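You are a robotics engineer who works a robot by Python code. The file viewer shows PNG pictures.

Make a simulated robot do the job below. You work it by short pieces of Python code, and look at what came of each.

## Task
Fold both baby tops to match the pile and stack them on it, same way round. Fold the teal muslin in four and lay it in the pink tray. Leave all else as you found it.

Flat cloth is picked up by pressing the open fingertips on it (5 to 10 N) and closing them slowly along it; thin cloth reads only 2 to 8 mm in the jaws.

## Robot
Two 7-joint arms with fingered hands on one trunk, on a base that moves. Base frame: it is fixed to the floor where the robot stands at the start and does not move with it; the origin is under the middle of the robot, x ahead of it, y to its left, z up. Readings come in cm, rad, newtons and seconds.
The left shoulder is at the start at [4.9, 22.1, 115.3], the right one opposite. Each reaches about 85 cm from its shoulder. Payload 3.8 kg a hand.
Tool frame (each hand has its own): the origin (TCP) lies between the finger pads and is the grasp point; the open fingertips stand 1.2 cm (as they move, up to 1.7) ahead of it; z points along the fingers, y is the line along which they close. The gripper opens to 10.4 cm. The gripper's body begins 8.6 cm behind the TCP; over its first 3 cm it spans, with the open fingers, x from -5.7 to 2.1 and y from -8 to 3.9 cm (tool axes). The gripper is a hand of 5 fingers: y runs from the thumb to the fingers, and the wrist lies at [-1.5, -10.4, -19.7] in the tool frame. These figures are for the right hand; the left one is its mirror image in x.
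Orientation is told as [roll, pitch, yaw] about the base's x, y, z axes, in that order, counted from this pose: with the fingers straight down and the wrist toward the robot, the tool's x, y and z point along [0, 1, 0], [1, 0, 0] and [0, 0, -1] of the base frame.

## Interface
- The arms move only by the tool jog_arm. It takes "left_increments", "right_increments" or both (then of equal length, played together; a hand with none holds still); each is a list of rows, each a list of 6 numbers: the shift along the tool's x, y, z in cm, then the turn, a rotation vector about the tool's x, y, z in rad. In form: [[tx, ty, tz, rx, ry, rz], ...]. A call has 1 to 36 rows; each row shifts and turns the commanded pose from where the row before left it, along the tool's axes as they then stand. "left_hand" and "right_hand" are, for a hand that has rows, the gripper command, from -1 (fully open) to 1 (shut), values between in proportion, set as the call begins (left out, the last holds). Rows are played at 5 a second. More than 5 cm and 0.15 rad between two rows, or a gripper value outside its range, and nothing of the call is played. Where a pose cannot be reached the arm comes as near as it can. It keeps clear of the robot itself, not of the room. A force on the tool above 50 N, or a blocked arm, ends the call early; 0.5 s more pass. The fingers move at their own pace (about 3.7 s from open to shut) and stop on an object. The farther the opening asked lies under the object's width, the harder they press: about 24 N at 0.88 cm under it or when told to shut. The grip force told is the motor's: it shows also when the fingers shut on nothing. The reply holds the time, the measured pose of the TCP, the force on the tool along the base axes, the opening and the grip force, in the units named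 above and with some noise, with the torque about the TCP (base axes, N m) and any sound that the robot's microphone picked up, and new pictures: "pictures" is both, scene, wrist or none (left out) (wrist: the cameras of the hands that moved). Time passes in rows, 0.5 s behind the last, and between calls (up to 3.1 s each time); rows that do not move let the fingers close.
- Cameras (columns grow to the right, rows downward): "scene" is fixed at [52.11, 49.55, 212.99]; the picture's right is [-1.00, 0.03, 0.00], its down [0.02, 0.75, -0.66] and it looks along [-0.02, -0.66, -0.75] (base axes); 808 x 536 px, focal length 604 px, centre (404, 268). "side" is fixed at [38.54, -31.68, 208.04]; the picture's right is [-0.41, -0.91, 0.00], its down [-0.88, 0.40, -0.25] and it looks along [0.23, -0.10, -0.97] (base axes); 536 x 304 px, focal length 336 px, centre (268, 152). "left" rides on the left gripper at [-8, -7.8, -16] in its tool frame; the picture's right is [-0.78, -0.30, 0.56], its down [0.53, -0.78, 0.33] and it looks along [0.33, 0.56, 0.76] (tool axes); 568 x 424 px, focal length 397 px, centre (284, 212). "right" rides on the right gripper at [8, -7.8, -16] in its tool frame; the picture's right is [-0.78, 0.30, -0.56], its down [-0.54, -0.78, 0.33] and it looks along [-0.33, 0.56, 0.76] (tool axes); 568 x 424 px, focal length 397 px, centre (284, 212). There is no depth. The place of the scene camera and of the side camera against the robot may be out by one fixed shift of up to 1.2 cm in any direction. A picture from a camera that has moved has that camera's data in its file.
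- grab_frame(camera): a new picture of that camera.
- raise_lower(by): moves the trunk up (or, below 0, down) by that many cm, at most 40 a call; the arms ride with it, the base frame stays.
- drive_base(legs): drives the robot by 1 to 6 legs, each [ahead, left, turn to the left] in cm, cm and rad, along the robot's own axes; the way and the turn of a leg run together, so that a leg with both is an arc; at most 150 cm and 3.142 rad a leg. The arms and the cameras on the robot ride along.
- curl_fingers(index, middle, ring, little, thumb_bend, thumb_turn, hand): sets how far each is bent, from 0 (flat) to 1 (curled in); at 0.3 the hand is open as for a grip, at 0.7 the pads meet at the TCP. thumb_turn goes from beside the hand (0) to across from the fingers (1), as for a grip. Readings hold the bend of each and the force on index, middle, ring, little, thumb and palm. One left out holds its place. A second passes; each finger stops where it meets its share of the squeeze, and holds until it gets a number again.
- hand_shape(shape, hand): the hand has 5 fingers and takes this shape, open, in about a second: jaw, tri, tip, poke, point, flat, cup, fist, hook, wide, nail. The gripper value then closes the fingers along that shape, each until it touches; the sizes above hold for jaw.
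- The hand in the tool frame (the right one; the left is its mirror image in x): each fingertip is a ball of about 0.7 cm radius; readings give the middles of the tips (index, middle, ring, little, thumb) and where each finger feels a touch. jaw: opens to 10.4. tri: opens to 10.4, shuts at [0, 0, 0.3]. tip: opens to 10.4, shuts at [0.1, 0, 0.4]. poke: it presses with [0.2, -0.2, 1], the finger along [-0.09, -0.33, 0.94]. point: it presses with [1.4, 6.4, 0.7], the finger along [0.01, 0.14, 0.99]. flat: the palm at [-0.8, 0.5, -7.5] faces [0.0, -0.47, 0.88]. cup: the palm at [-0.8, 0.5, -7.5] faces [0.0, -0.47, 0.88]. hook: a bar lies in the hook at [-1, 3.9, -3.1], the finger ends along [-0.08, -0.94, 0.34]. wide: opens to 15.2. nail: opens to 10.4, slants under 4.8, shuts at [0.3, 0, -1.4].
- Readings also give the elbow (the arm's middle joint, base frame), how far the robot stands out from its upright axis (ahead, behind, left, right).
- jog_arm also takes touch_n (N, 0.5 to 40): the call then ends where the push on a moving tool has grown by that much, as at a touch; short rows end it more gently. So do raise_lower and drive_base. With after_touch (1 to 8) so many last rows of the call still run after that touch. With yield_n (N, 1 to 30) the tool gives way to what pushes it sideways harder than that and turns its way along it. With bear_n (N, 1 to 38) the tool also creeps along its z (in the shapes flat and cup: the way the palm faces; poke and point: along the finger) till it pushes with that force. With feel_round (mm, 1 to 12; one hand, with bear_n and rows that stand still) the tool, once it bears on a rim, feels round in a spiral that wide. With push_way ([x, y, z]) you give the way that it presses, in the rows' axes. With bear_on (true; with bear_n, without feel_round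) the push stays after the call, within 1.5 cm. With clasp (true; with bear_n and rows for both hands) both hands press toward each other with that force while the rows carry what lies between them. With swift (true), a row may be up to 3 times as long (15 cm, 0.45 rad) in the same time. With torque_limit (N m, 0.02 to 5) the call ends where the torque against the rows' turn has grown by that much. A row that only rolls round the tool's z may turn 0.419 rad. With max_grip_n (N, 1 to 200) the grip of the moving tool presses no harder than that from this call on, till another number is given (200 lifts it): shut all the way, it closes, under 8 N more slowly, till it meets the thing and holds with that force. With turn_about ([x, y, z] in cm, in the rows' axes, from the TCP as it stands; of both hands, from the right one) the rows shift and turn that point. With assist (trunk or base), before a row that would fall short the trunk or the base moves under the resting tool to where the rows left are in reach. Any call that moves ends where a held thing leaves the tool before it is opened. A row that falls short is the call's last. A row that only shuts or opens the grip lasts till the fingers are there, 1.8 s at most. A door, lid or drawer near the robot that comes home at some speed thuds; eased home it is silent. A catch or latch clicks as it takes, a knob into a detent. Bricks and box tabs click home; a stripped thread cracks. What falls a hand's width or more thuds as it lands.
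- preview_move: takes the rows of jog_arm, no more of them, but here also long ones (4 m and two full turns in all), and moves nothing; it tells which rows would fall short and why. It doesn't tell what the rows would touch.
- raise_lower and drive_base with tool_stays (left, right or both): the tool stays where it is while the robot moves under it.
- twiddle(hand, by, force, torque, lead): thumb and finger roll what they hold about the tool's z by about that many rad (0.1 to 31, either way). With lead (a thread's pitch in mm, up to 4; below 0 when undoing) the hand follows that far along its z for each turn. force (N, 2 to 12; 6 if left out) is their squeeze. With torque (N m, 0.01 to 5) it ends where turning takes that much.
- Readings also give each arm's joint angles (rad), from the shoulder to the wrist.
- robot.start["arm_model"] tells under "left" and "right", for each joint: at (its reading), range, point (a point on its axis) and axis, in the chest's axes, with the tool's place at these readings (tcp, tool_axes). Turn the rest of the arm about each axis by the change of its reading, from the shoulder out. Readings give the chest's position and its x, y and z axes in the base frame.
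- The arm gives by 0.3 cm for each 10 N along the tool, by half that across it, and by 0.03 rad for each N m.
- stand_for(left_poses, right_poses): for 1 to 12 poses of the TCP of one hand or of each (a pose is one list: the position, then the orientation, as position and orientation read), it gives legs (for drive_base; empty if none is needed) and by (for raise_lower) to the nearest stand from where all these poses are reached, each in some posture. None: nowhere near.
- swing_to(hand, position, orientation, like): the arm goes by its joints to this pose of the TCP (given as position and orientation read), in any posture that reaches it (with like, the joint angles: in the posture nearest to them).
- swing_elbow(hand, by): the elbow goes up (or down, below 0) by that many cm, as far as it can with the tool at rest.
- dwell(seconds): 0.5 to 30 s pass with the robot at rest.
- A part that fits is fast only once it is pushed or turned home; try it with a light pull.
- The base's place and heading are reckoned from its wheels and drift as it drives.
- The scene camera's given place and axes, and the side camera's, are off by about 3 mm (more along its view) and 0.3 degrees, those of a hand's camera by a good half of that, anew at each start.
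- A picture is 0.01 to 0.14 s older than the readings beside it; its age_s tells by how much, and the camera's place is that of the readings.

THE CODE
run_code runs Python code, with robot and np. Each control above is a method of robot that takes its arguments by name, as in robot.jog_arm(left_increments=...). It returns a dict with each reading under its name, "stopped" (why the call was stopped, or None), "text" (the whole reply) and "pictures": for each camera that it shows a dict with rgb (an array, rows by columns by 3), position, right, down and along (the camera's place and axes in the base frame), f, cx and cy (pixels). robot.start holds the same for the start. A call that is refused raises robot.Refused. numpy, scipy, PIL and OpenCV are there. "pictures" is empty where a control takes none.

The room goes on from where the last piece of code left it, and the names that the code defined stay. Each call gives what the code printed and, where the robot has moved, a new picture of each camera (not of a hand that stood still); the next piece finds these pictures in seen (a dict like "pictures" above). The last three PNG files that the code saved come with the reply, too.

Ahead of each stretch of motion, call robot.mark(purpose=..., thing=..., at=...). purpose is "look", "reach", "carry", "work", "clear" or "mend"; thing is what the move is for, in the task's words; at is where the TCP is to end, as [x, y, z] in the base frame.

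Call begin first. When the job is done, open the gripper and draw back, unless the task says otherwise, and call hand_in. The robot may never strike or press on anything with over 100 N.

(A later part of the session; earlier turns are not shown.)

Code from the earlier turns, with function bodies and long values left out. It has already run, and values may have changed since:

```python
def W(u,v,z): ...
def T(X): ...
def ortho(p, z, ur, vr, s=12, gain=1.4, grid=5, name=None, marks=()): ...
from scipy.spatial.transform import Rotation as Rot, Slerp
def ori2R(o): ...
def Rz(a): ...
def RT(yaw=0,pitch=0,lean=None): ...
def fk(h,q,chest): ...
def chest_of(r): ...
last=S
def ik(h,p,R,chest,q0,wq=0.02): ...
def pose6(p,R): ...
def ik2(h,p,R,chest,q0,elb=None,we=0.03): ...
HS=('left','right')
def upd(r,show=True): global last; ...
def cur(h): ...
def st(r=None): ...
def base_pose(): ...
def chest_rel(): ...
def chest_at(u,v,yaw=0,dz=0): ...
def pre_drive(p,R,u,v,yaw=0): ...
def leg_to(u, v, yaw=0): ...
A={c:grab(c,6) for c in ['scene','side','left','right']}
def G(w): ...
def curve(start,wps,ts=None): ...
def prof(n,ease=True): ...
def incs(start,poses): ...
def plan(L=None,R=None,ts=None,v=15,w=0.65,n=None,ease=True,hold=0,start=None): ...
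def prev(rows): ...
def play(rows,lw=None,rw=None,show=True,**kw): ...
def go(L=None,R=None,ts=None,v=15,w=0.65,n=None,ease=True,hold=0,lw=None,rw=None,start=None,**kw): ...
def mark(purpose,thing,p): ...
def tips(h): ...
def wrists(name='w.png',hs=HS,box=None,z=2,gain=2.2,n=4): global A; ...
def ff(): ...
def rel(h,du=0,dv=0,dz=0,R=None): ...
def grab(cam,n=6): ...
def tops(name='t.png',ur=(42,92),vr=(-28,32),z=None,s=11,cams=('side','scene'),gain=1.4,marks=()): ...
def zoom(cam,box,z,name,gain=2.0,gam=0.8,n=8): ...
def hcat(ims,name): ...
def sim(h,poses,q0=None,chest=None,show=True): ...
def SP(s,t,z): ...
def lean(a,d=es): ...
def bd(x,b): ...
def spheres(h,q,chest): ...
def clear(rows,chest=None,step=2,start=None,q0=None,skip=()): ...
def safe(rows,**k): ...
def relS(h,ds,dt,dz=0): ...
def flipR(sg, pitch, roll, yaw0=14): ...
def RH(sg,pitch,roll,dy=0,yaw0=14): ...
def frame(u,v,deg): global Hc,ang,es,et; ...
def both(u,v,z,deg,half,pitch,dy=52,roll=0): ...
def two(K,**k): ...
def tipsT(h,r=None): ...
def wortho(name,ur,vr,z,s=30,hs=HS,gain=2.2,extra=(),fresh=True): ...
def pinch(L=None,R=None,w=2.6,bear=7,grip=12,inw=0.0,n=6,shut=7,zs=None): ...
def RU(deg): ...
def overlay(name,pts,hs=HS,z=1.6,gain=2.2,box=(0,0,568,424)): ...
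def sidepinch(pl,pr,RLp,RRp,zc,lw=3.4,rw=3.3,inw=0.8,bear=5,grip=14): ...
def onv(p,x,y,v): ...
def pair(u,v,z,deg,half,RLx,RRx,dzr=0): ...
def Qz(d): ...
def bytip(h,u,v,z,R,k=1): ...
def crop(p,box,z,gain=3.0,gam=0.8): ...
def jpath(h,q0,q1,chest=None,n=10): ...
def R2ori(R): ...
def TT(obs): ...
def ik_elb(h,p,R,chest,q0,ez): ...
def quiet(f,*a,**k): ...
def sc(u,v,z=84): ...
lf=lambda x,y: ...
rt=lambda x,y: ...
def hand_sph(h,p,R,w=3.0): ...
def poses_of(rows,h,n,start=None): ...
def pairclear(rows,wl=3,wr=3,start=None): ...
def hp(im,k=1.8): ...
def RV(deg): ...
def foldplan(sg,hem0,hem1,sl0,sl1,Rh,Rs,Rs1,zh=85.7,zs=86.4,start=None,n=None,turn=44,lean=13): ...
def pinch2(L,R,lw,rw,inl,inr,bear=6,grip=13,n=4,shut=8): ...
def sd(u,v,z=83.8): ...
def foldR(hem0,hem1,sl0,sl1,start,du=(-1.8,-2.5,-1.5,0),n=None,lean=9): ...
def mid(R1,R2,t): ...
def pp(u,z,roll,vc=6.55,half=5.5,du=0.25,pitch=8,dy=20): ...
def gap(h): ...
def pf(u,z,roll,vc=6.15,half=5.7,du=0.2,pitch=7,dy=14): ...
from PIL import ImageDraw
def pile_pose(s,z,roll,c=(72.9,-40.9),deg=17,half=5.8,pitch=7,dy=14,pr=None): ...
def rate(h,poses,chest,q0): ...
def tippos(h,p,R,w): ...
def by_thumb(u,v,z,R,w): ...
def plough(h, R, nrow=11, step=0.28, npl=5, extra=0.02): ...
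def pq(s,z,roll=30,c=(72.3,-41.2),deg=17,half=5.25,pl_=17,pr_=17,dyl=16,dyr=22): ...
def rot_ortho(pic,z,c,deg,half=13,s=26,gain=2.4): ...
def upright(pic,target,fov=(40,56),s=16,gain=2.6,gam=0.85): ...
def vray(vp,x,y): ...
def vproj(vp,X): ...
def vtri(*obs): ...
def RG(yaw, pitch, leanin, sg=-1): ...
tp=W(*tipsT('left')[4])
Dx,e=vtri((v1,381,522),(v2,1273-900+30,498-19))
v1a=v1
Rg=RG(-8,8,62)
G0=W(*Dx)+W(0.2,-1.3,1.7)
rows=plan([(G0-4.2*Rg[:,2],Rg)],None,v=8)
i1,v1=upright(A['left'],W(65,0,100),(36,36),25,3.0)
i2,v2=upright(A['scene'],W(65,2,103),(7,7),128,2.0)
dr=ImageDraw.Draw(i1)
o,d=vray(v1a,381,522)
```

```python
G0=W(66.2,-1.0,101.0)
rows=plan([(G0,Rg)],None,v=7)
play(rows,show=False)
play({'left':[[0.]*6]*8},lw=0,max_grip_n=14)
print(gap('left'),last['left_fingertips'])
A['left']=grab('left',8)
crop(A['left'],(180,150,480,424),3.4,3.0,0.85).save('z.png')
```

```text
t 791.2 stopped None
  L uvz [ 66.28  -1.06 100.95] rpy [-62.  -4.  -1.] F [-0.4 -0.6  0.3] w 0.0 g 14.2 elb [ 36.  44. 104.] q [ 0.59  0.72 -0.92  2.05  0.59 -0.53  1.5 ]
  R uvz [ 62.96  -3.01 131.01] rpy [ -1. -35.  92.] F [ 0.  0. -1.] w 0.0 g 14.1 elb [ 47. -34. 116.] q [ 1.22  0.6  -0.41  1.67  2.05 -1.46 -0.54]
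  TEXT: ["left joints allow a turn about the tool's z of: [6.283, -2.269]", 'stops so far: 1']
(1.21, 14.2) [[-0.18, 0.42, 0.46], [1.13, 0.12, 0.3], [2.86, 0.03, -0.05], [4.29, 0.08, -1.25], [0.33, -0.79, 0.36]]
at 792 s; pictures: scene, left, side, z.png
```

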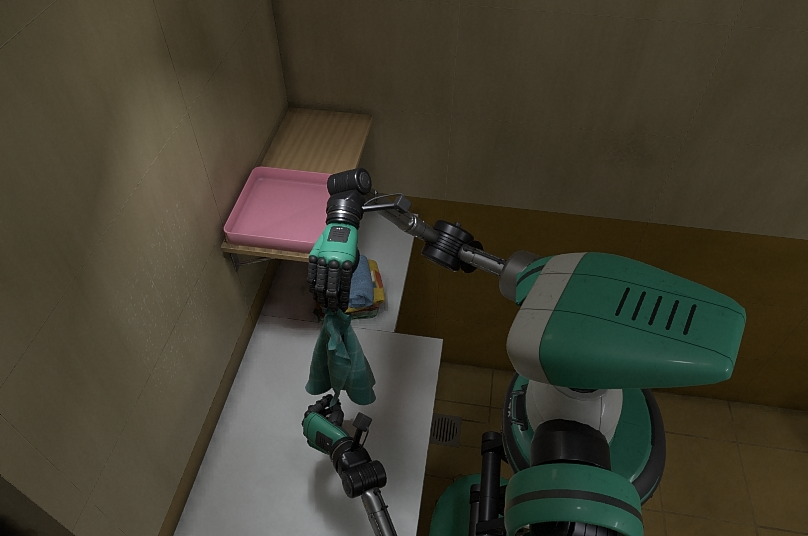

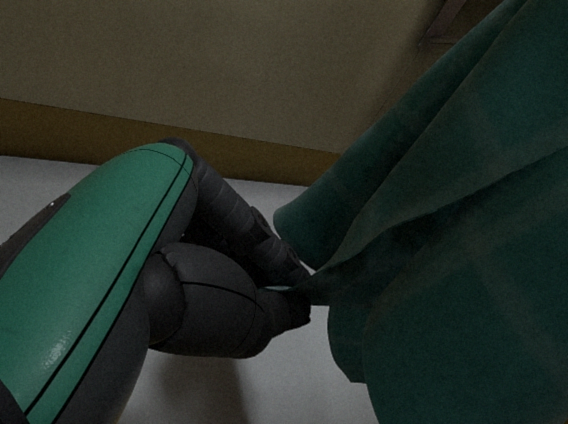

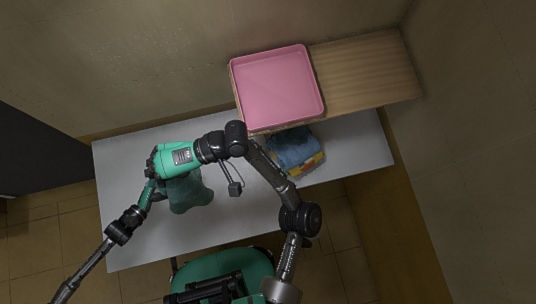

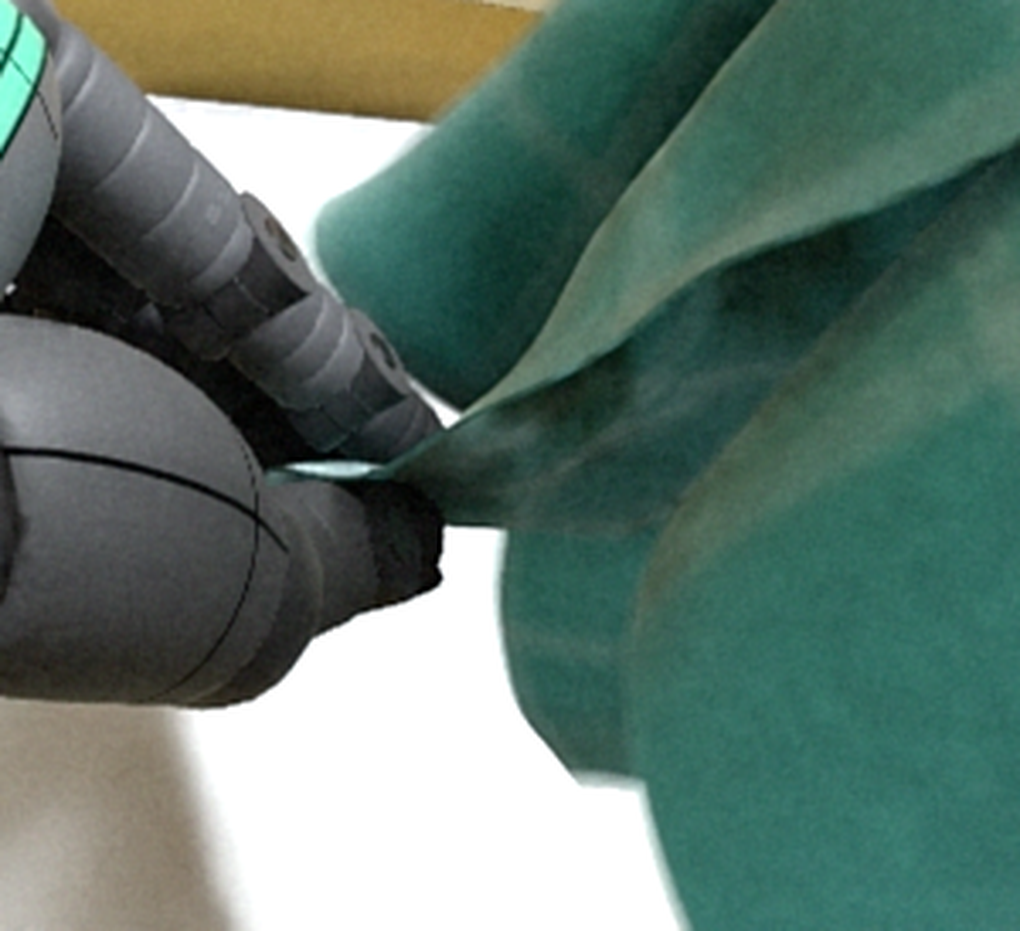

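```python
RLd=RG(-14,36,12);RRd=RG(24,40,0,1)
Lp=[(W(67,10,105.5),mid(Rg,RLd,0.35)),(W(69,19,114),mid(Rg,RLd,0.75)),(W(71,22.5,121),RLd)]
R0r=cur('right')[1]
Rp_=[(W(65.5,-4,128.5),mid(R0r,RRd,0.35)),(W(68.5,-5,124.5),mid(R0r,RRd,0.75)),(W(71,-5.5,121),RRd)]
rows=plan(Lp,Rp_,v=14,w=0.55)
pl_=poses_of(rows) if False else None
def seps(rows,start=None):
    P={}
    for h in HS:
        p,R=start[h] if start else cur(h);P[h]=[]
        for x in rows[h]: p=p+R@np.array(x[:3]);R=R@Rot.from_rotvec(x[3:]).as_matrix();P[h].append(p)
    return np.linalg.norm(np.array(P['left'])-np.array(P['right']),axis=1).round(1)
ok=safe(rows);print(ok,pairclear(rows,0,0),seps(rows));sim('left',Lp);sim('right',Rp_)
if ok:
    mark('work','teal muslin (spread)',Lp[-1][0])
    play(rows)
    robot.dwell(seconds=0.8)
    for c in ('left','right','scene','side'): A[c]=grab(c,4)
    i2,v2=upright(A['scene'],W(71,8,108),(18,20),48,2.2);i3,v3=upright(A['side'],W(71,8,112),(34,28),34,2.2)
    hcat([i2,i3],'z.png')
```

```text
clearance left {} ikerr 0.0
 clearance right {} ikerr 0.0
preview 18 rows: every row is in reach
left fingertips at the last pose, as now bent (base frame): [[74.4, 8.9, 121.0], [74.6, 10.1, 120.6], [75.1, 11.8, 120.5], [75.2, 13.6, 121.1], [73.7, 9.7, 120.2]]
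right fingertips at the last pose, as now bent (base frame): [[68.7, -17.7, 120.6], [69.6, -19.1, 120.8], [69.5, -20.9, 121.0], [69.2, -22.5, 122.1], [68.4, -18.5, 120.3]]
 hand-hand (17.3, 'cam', 'tip', 0)
True 17.3 [30.1 29.7 29.2 28.4 27.8 27.2 26.7 26.3 26.  26.  26.1 26.3 26.6 27.1 27.5 27.8 27.9 28. ]
[ 67.  10. 106.] q [ 0.4   0.91 -0.53  2.26  0.71 -0.72  1.19] err 0.0 elb [ 31.  48. 106.] wr [ 54.  25. 115.]
[ 69.  19. 114.] q [ 0.58  1.24 -0.45  2.34  0.77 -0.78  1.14] err 0.0 elb [ 30.  53. 116.] wr [ 52.  30. 124.]
[ 71.  23. 121.] q [ 0.99  1.32 -0.66  2.31  0.82 -0.86  1.04] err 0.0 elb [ 31.  54. 120.] wr [ 52.  31. 130.]
[ 66.  -4. 128.] q [ 1.06  0.81 -0.39  1.96  1.77 -1.14 -0.27] err 0.0 elb [ 42. -39. 115.] wr [ 59. -23. 138.]
[ 68.  -5. 124.] q [ 1.13  1.1  -0.69  2.23  1.18 -0.78  0.42] err 0.0 elb [ 37. -43. 118.] wr [ 54. -20. 133.]
[ 71.  -6. 121.] q [ 1.19  1.07 -0.9   2.31  0.62 -0.94  0.93] err 0.0 elb [ 38. -43. 118.] wr [ 53. -15. 129.]
t 795.8 stopped None
  L uvz [ 71.04  22.47 121.03] rpy [-15. -35.  -5.] F [ 0.1 -0.8  0.5] w 0.0 g 14.0 elb [ 32.  54. 120.] q [ 0.98  1.31 -0.64  2.3   0.83 -0.86  1.03]
  R uvz [ 70.95  -5.51 121.03] rpy [ -1. -39.  24.] F [-0.2  0.4 -1. ] w 0.0 g 14.3 elb [ 39. -39. 111.] q [ 0.87  0.84 -0.54  2.31  0.6  -1.11  0.67]
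  TEXT: ["left joints allow a turn about the tool's z of: [3.665, -2.094]", "right joints allow a turn about the tool's z of: [1.047, -3.84]", 'stops so far: 1']
at 797 s; pictures: scene, right, left, side
```

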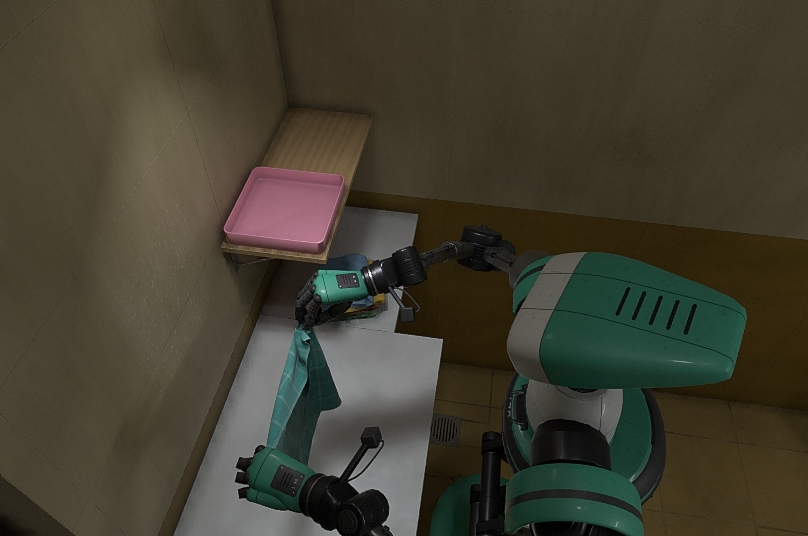

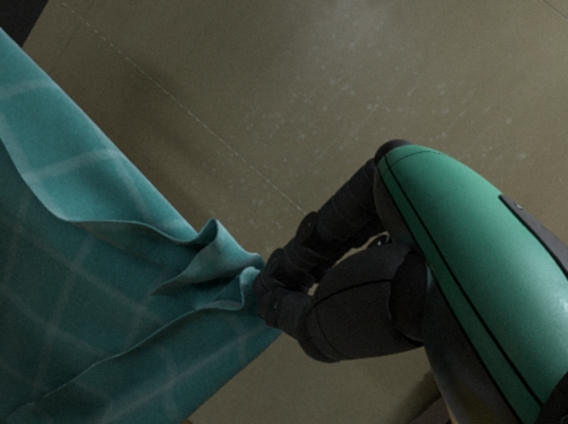

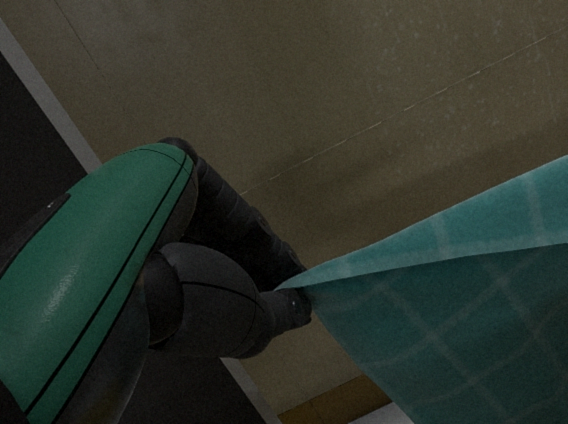

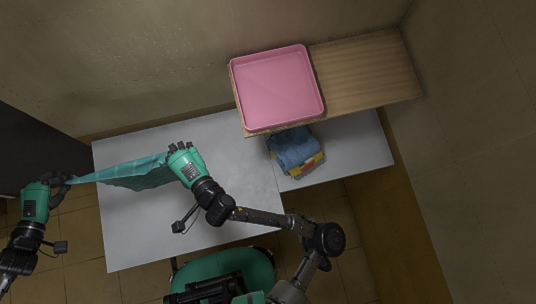

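```python
for c in ('left','right','scene','side'): A[c]=grab(c,6)
i2,v2=upright(A['scene'],W(71,6,108),(14,18),50,2.2);i3,v3=upright(A['right'],W(71,2,115),(60,60),15,2.8)
hcat([i2,i3],'z2.png')
crop(A['side'],(50,130,230,230),8,2.2,0.85).save('z3.png')
```

```text
at 797 s; pictures: z2.png, z3.png
```

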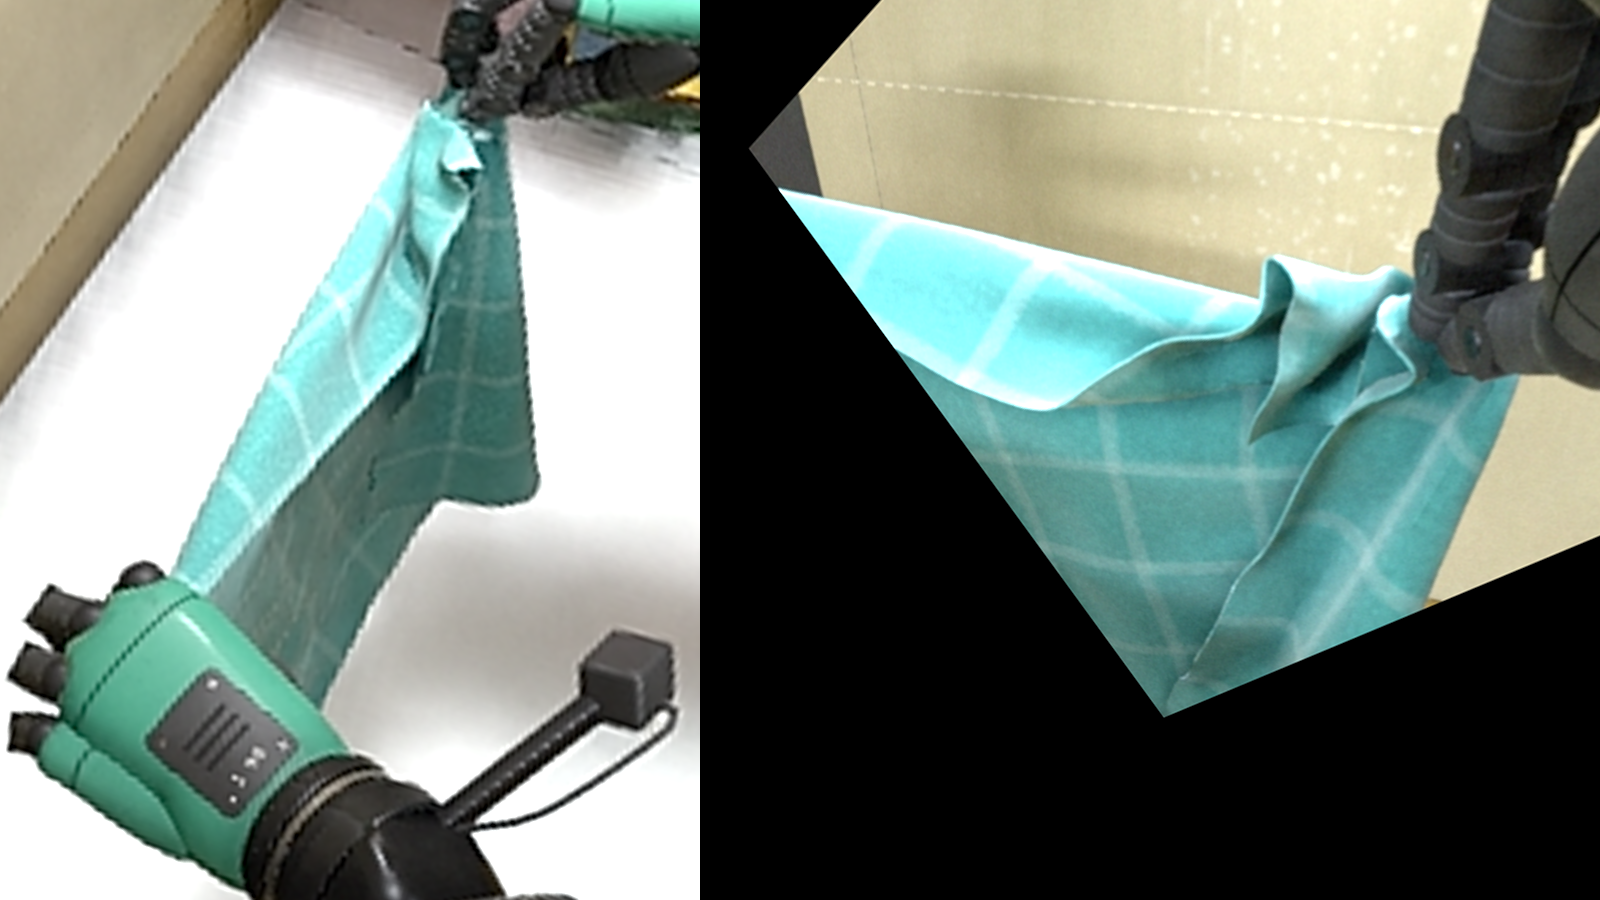

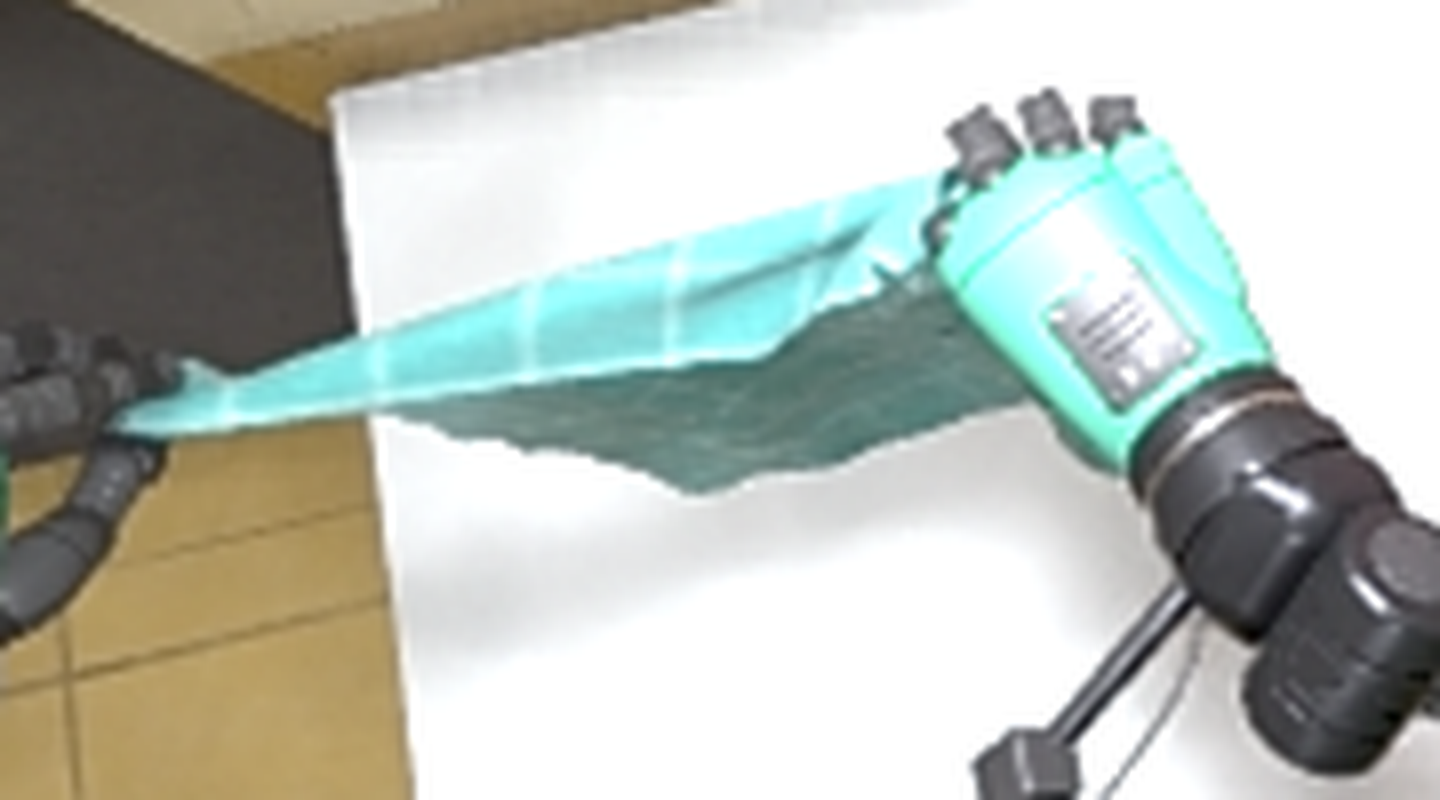

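```python
RLh=RG(-22,40,0);RRg=RG(10,10,58,1)
Lp=[(W(70,16,127),mid(RLd,RLh,0.5)),(W(68,8,131.5),RLh)]
Rp_=[(W(69,-5,110.5),mid(RRd,RRg,0.55)),(W(67,2,104.5),RRg)]
rows=plan(Lp,Rp_,v=13,w=0.55)
ok=safe(rows);print(ok,pairclear(rows,0,0),seps(rows));sim('left',Lp);sim('right',Rp_)
if ok:
    mark('work','teal muslin (change grip to the corner)',Rp_[-1][0])
    play(rows,show=False)
    p,R=cur('right')
    rows=plan(None,[(p-1.0*R[:,2],R),(p-4*R[:,2],R),(p-8.5*R[:,2]+W(0,0,-2),R)],n=10)
    print(safe(rows));play(rows,rw=4.0)
    robot.dwell(seconds=1.0)
    for c in ('left','right','scene','side'): A[c]=grab(c,6)
    i1,v1=upright(A['right'],W(67,7,102),(56,56),17,3.0)
    i2,v2=upright(A['scene'],W(67,6,108),(13,16),60,2.2)
    hcat([i1,i2],'z.png')
```

```text
clearance left {} ikerr 0.0
 clearance right {} ikerr 0.0
preview 15 rows: every row is in reach
left fingertips at the last pose, as now bent (base frame): [[68.7, -4.9, 131.4], [69.1, -3.6, 131.3], [69.8, -2.1, 131.4], [70.0, -0.4, 132.4], [68.2, -3.9, 130.6]]
right fingertips at the last pose, as now bent (base frame): [[66.1, -9.5, 104.8], [66.7, -10.3, 103.3], [66.3, -11.5, 102.1], [66.3, -13.3, 101.5], [65.6, -9.8, 104.1]]
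 hand-hand (18.8, 'th', 'cam', 14)
True 18.8 [27.8 27.4 27.  26.6 26.5 26.5 26.6 26.8 26.9 26.9 26.9 27.1 27.3 27.6 27.7]
[ 70.  16. 127.] q [ 1.48  1.14 -0.99  2.29  0.84 -1.04  1.04] err 0.0 elb [ 37.  52. 123.] wr [ 51.  25. 136.]
[ 68.   8. 132.] q [ 1.78  0.89 -1.17  2.24  0.83 -1.18  1.09] err 0.0 elb [ 43.  47. 128.] wr [ 49.  17. 140.]
[ 69.  -5. 110.] q [ 0.6   1.04 -0.56  2.25  0.84 -0.73  1.02] err 0.0 elb [ 33. -42. 111.] wr [ 55. -19. 120.]
[ 67.   2. 104.] q [ 0.44  0.79 -0.58  2.13  0.93 -0.68  1.12] err 0.0 elb [ 33. -38. 104.] wr [ 56. -16. 113.]
 clearance right {} ikerr 0.0
preview 10 rows: every row is in reach
right fingertips at the last pose, as now bent (base frame): [[64.6, -16.7, 107.2], [65.2, -17.4, 105.8], [64.8, -18.6, 104.5], [64.7, -20.5, 103.9], [64.1, -17.0, 106.4]]
True
t 803.7 stopped None
  L uvz [ 68.     7.98 131.44] rpy [  0. -40. -22.] F [ 0.3 -0.1  0.2] w 0.0 g 14.1 elb [ 46.  44. 122.] q [ 1.45  0.75 -0.83  2.24  0.73 -1.36  0.91]
  R uvz [ 66.78  -5.24 106.9 ] rpy [59. -5.  2.] F [-0.3  0.3 -0.8] w 4.06 g 0.1 elb [ 30. -41. 107.] q [ 0.29  0.93 -0.32  2.15  1.28 -0.69  0.88]
  TEXT: ["right joints allow a turn about the tool's z of: [2.443, -3.491]", 'stops so far: 1']
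at 807 s; pictures: scene, right, left, side, z.png
```

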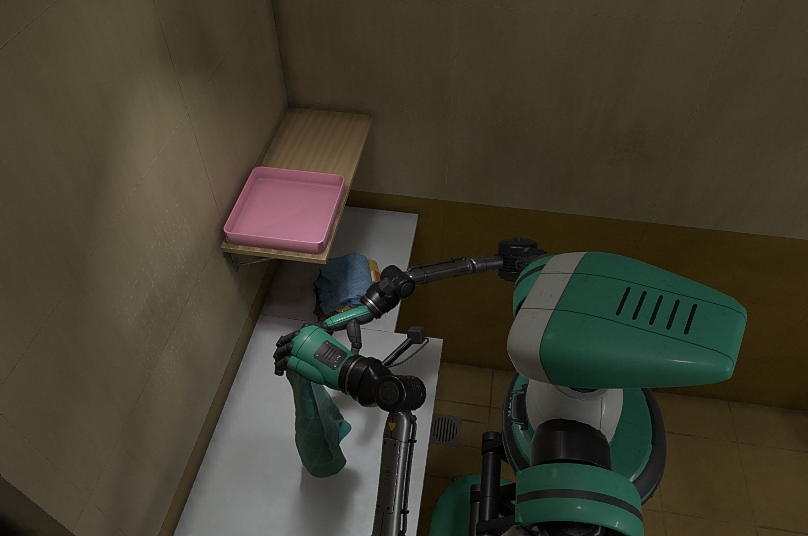

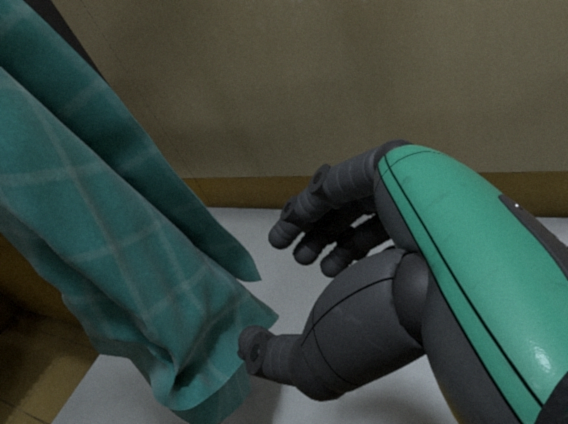

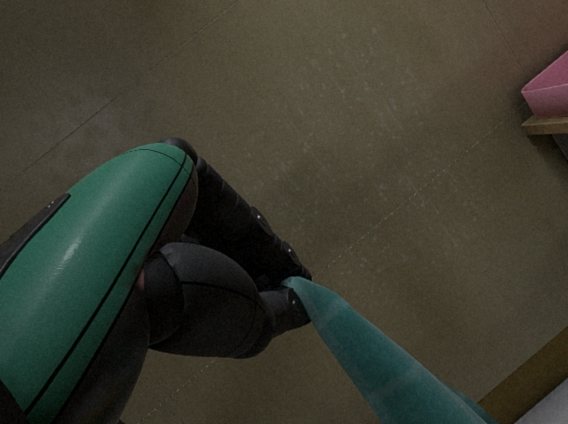

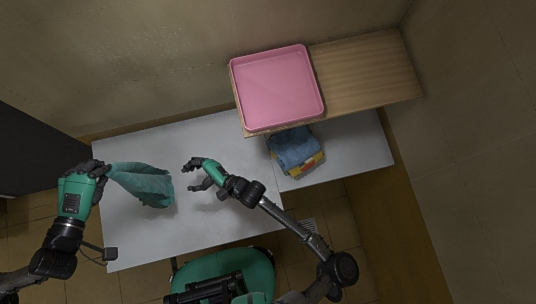

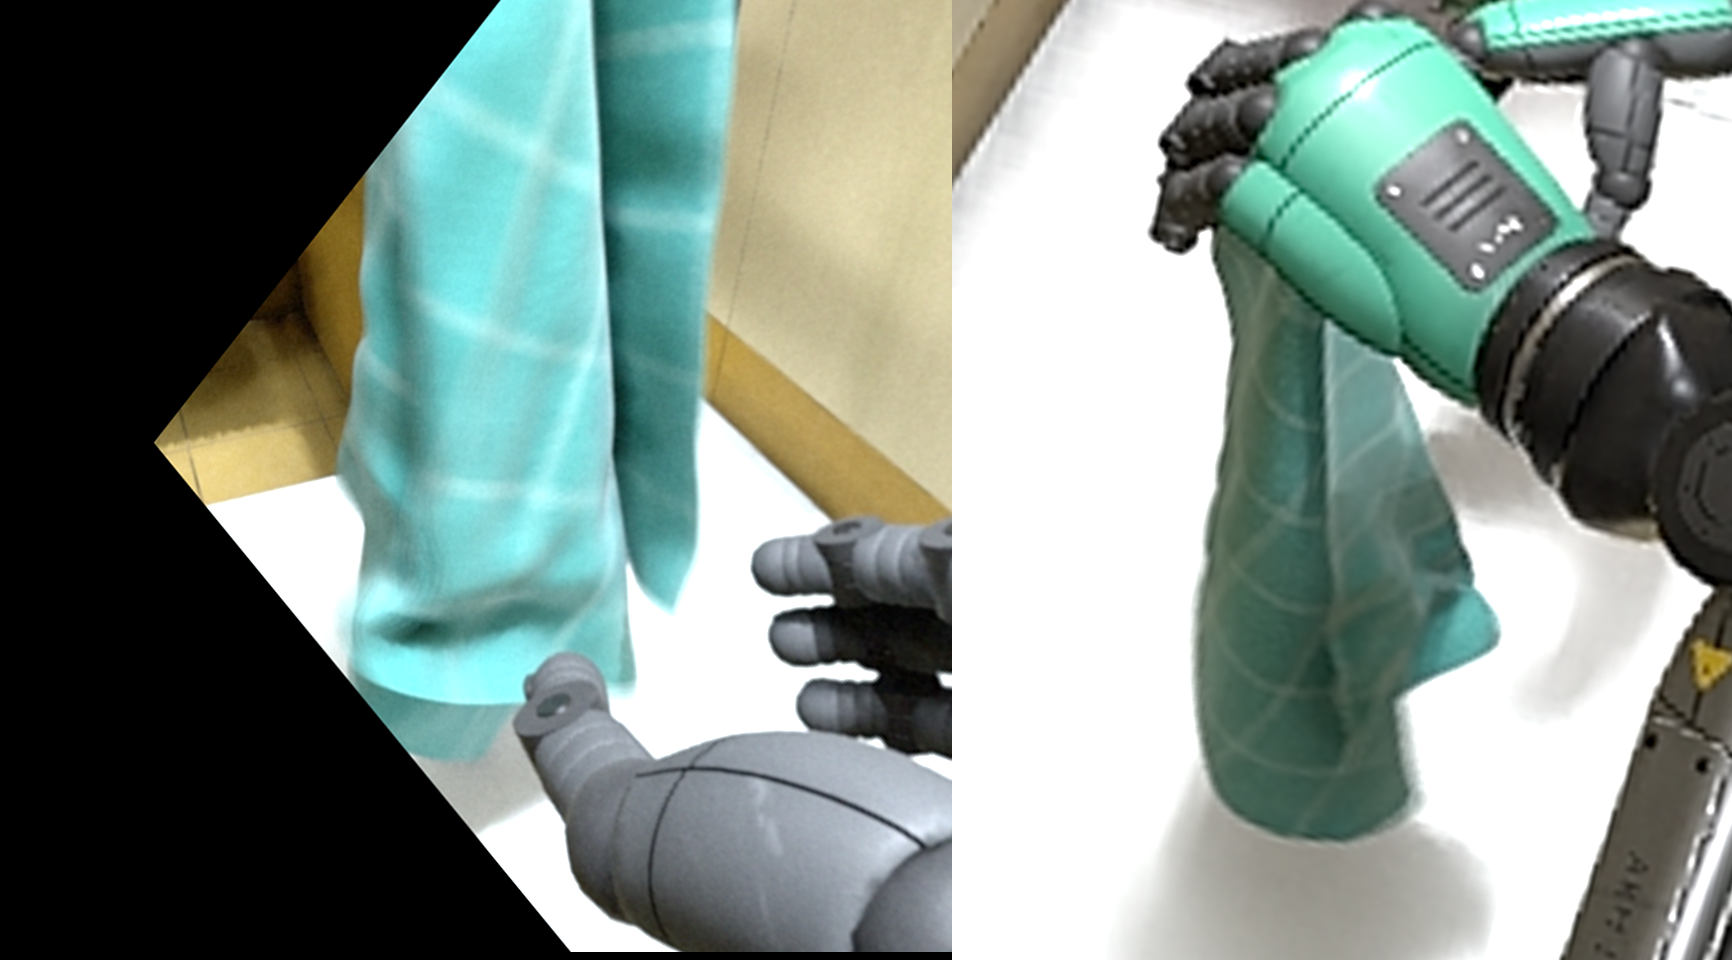

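```python
for c in ('right','scene','side'): A[c]=grab(c,8)
i1,v1=upright(A['right'],W(67,7,103),(46,56),19,2.3)
i2,v2=upright(A['side'],W(67,7,105),(16,16),60,2.2)
hcat([i1,i2],'z.png')
i3,v3=upright(A['scene'],W(67,6,103),(9,11),80,2.4);i3.save('z2.png')
```

```text
at 810 s; pictures: z.png, z2.png
```

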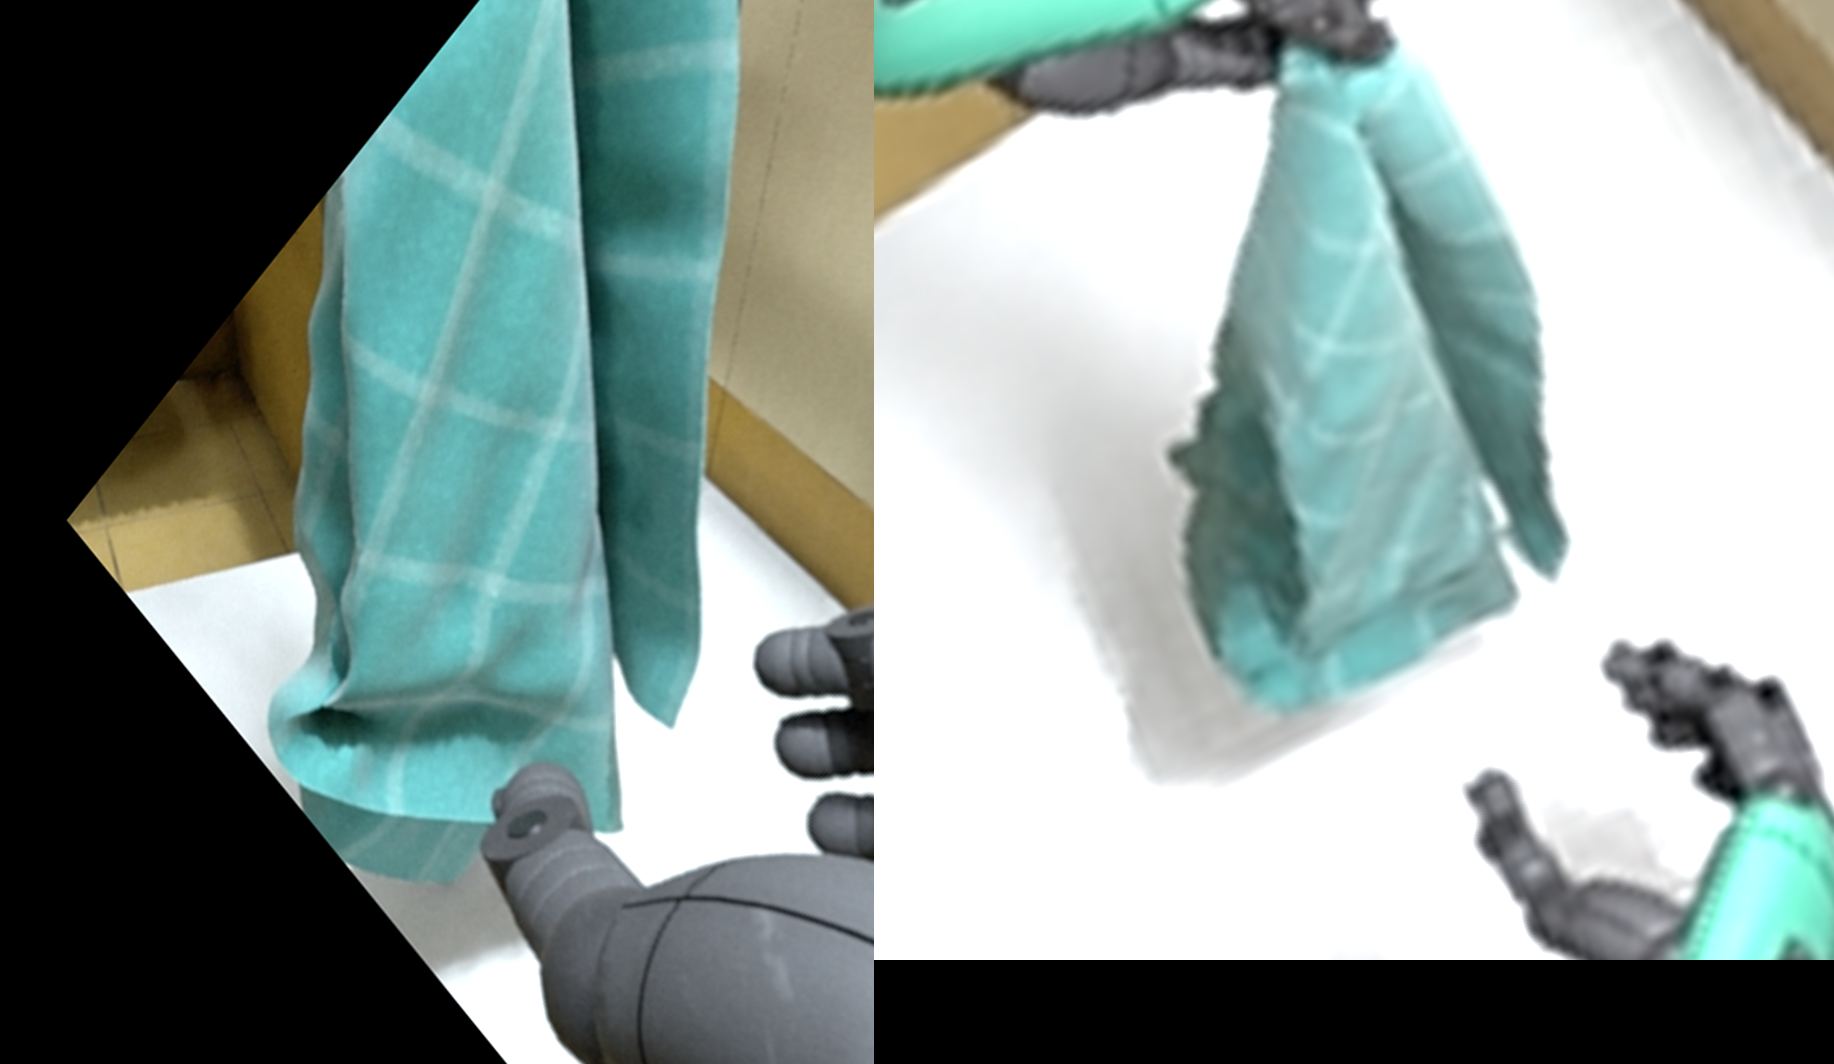

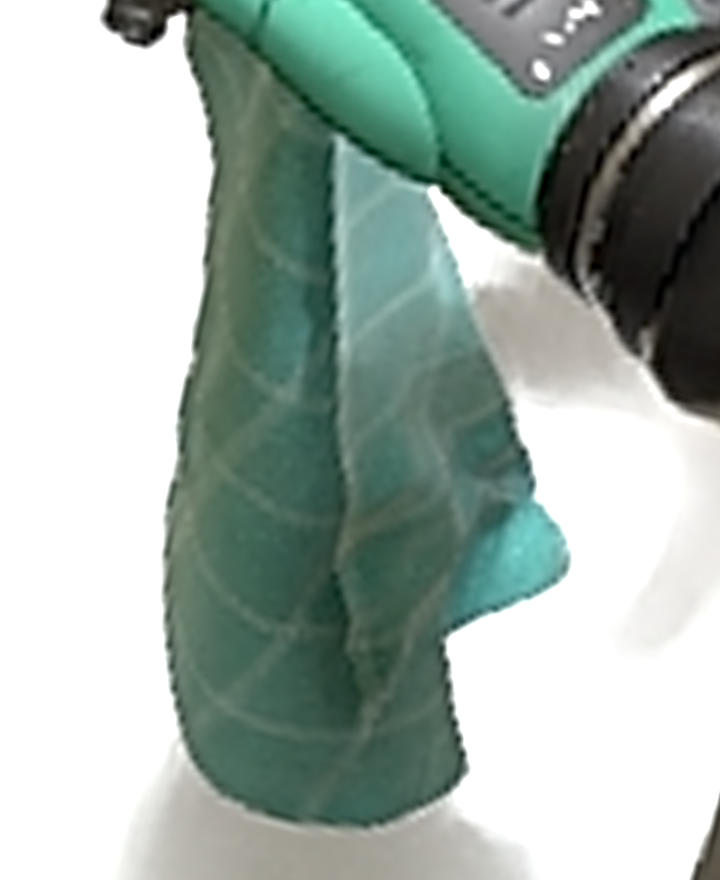

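```python
tp=W(*tipsT('right')[4]);print('thumb proj',vproj(v2,tp)+[874,0],'seen (1493,793)',vproj(v1,tp))
ip=W(*tipsT('right')[0]);print('index proj',vproj(v2,ip)+[874,0],'seen (1625,665)',vproj(v1,ip))
off=vproj(v2,tp)+[874,0]-np.array([1493,793]);print(off)
def tr(a,b): return vtri((v1,*a),(v2,b[0]-874+off[0],b[1]+off[1]))
print('C',tr((673,727),(1556,578)))
print('edge',tr((698,660),(1567,543)),tr((705,440),(1543,390)),tr((720,265),(1535,290)))
print('roll',tr((621,829),(1517,597)))
print('inner',tr((618,660),(1508,535)))
```

```text
thumb proj [1512.21  816.63] seen (1493,793) [533.91 801.55]
index proj [1646.37  687.43] seen (1625,665) [786.35 656.52]
[19.21 23.63]
C (array([71.6,  0.8, 99. ]), [0.06, 0.06])
edge (array([ 72.1,   1. , 101.4]), [0.1, 0.1]) (array([ 73.6,   4.3, 106.2]), [0.22, 0.22]) (array([ 74.2,   5.8, 110.5]), [0.26, 0.26])
roll (array([72. ,  2.7, 91.8]), [0.07, 0.07])
inner (array([ 71. ,   2.7, 100.2]), [0.03, 0.03])
at 810 s; pictures: none, as the robot has not moved
```

```python
RRg=RG(20,4,66,1);print(T(RRg[:,1]),T(RRg[:,2]))
G0=W(71.6,1.7,101.2)
rows=plan(None,[(G0-4.2*RRg[:,2],RRg)],v=9)
print(safe(rows))
mark('reach','second corner of the teal muslin',G0)
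play(rows,rw=3.2)
v1a=v1
for c in ('right','side'): A[c]=grab(c,8)
i1,v1=upright(A['right'],W(71,2,101),(36,36),25,2.5)
i2,v2=upright(A['side'],W(71,1,101),(9,9),100,2.0)
dr=ImageDraw.Draw(i1)
o,d=vray(v1a,673,727)
for zz in np.arange(96,103,1.):
    X=o+(zz-o[2])/d[2]*d;p=vproj(v1,X);dr.ellipse([p[0]-3,p[1]-3,p[0]+3,p[1]+3],outline='red');dr.text((p[0]+5,p[1]),str(zz),fill='red')
p=vproj(v1,G0+0.35*RRg[:,2]);dr.ellipse([p[0]-6,p[1]-6,p[0]+6,p[1]+6],outline='yellow')
hcat([i1,i2],'z.png')
```

```text
[0.96 0.28 0.03] [-0.25  0.88 -0.41]
 clearance right {'shelf': (np.float64(1.4), 'wrist', 6), 'tray': (np.float64(3.7), 'wrist', 6)} ikerr 0.0
preview 7 rows: every row is in reach
right fingertips at the last pose, as now bent (base frame): [[73.7, -14.2, 103.4], [73.8, -14.8, 101.8], [74.0, -15.8, 100.4], [74.4, -17.5, 99.6], [68.2, -15.1, 102.7]]
True
t 811.6 stopped None
  L uvz [ 68.     7.97 131.42] rpy [  0. -40. -22.] F [0.2 0.1 0.2] w 0.0 g 13.6 elb [ 46.  44. 122.] q [ 1.45  0.75 -0.83  2.24  0.73 -1.36  0.91]
  R uvz [ 72.69  -1.97 102.97] rpy [66. -2. 17.] F [-0.3  0.1 -0.7] w 3.19 g 0.0 elb [ 37. -34. 103.] q [ 0.57  0.61 -0.46  1.6   1.7  -0.93  0.31]
  TEXT: ["right joints allow a turn about the tool's z of: [2.443, -1.571]", 'stops so far: 1']
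at 813 s; pictures: scene, right, side, z.png
```

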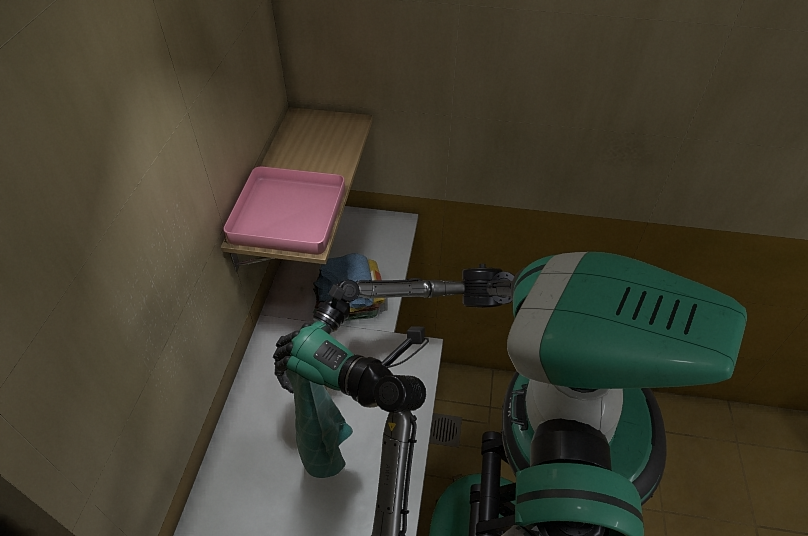

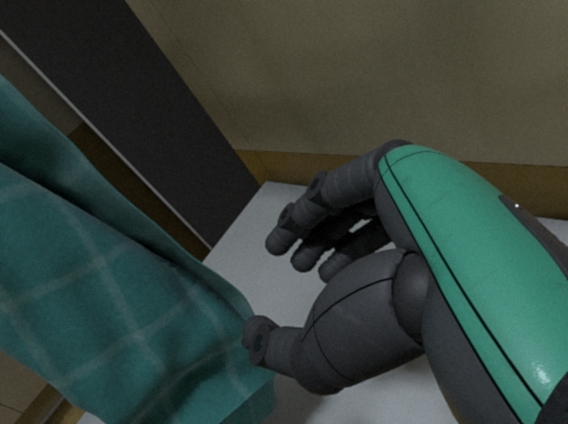

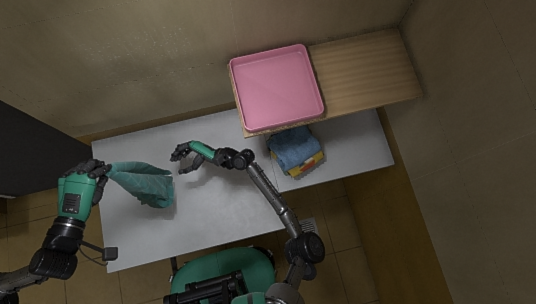

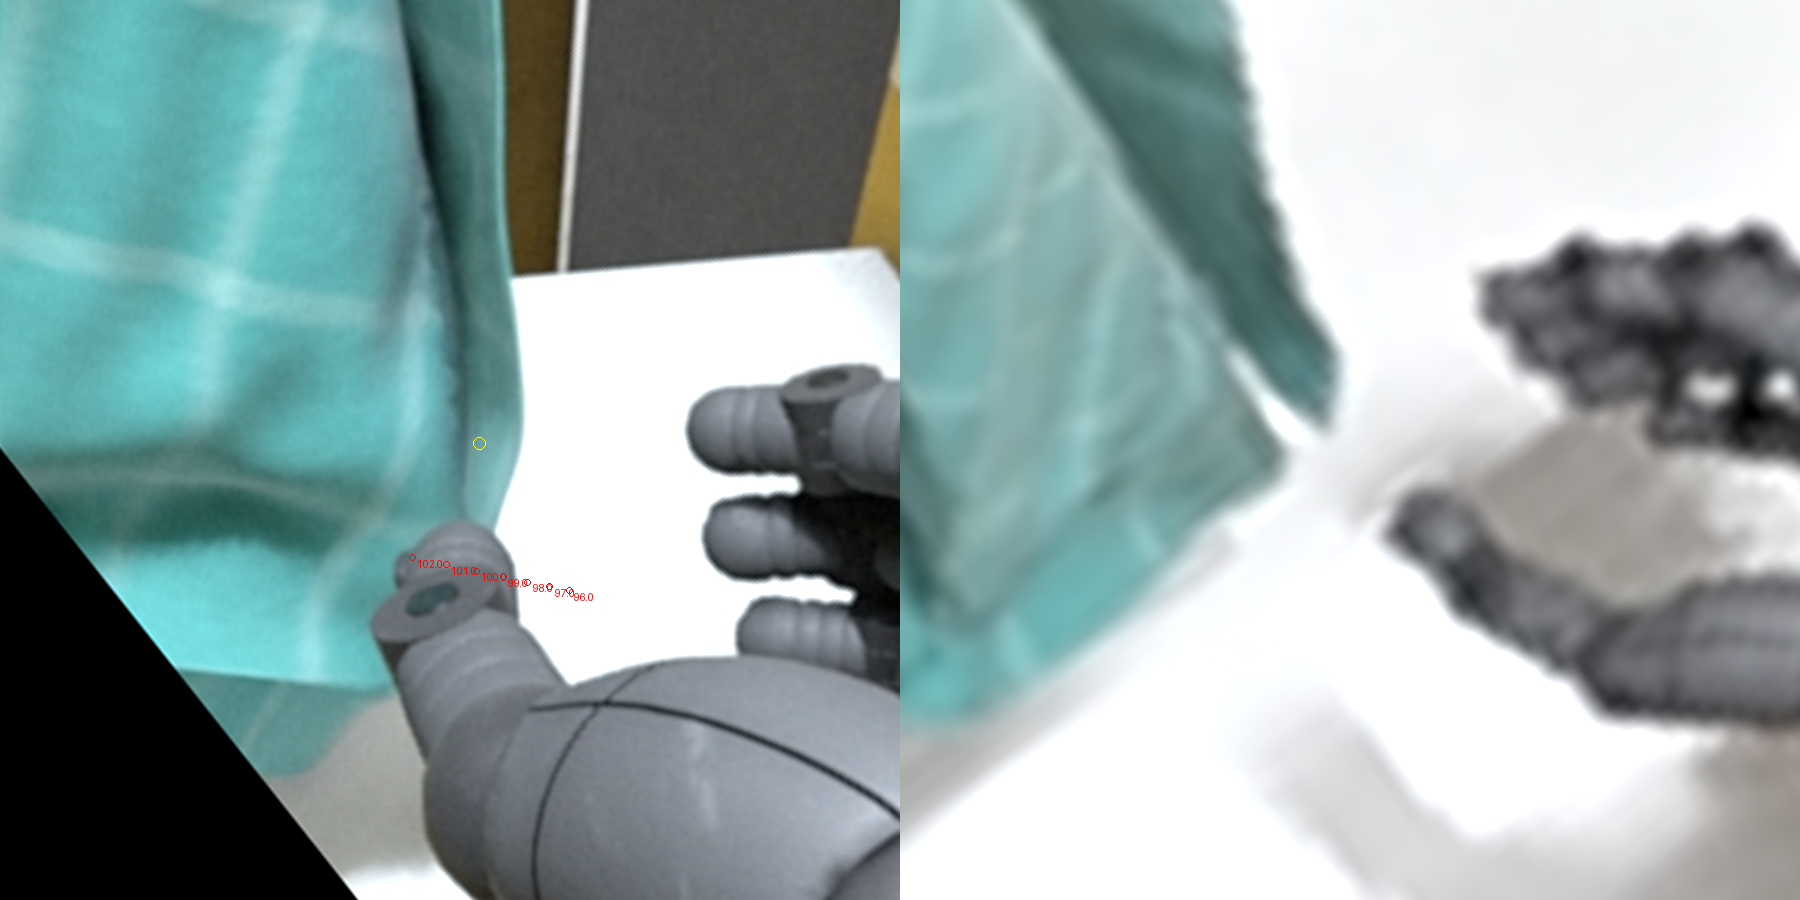

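```python
o,d=vray(v1a,673,727);print(T(o+(99.6-o[2])/d[2]*d))
G0=W(71.6,1.5,101.5)
rows=plan(None,[(G0,RRg)],v=7)
print(safe(rows))
play(rows,show=False)
play({'right':[[0.]*6]*7},rw=0,max_grip_n=14)
print(gap('right'),last['right_fingertips'])
A['right']=grab('right',6);A['side']=grab('side',6)
i2,v2=upright(A['side'],W(71,1,101),(9,9),100,2.0)
hcat([crop(A['right'],(100,150,400,424),3.3,2.6,0.85),i2],'z.png')
```

```text
[71.36  0.38 99.6 ]
 clearance right {'shelf': (np.float64(2.1), 'wrist', 0)} ikerr 0.0
preview 3 rows: every row is in reach
right fingertips at the last pose, as now bent (base frame): [[72.9, -10.5, 101.9], [73.0, -11.3, 100.3], [73.2, -12.3, 99.1], [73.5, -14.0, 98.1], [68.3, -11.4, 101.3]]
True
t 816.7 stopped None
  L uvz [ 68.01   7.97 131.41] rpy [  0. -40. -22.] F [ 0.3 -0.1  0.3] w 0.0 g 13.5 elb [ 46.  44. 122.] q [ 1.45  0.75 -0.83  2.24  0.73 -1.36  0.91]
  R uvz [ 71.62   1.45 101.43] rpy [66. -2. 16.] F [-0.5  0.1 -0.3] w 0.0 g 13.9 elb [ 37. -33. 103.] q [ 0.55  0.57 -0.51  1.64  1.63 -0.86  0.35]
  TEXT: ["right joints allow a turn about the tool's z of: [2.618, -1.571]", 'stops so far: 1']
(0.84, 13.9) [[0.26, 0.35, 0.47], [-1.1, 0.0, 0.41], [-2.69, -0.04, -0.01], [-4.25, 0.21, -1.19], [-0.15, -0.49, 0.37]]
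at 818 s; pictures: scene, right, side, z.png
```

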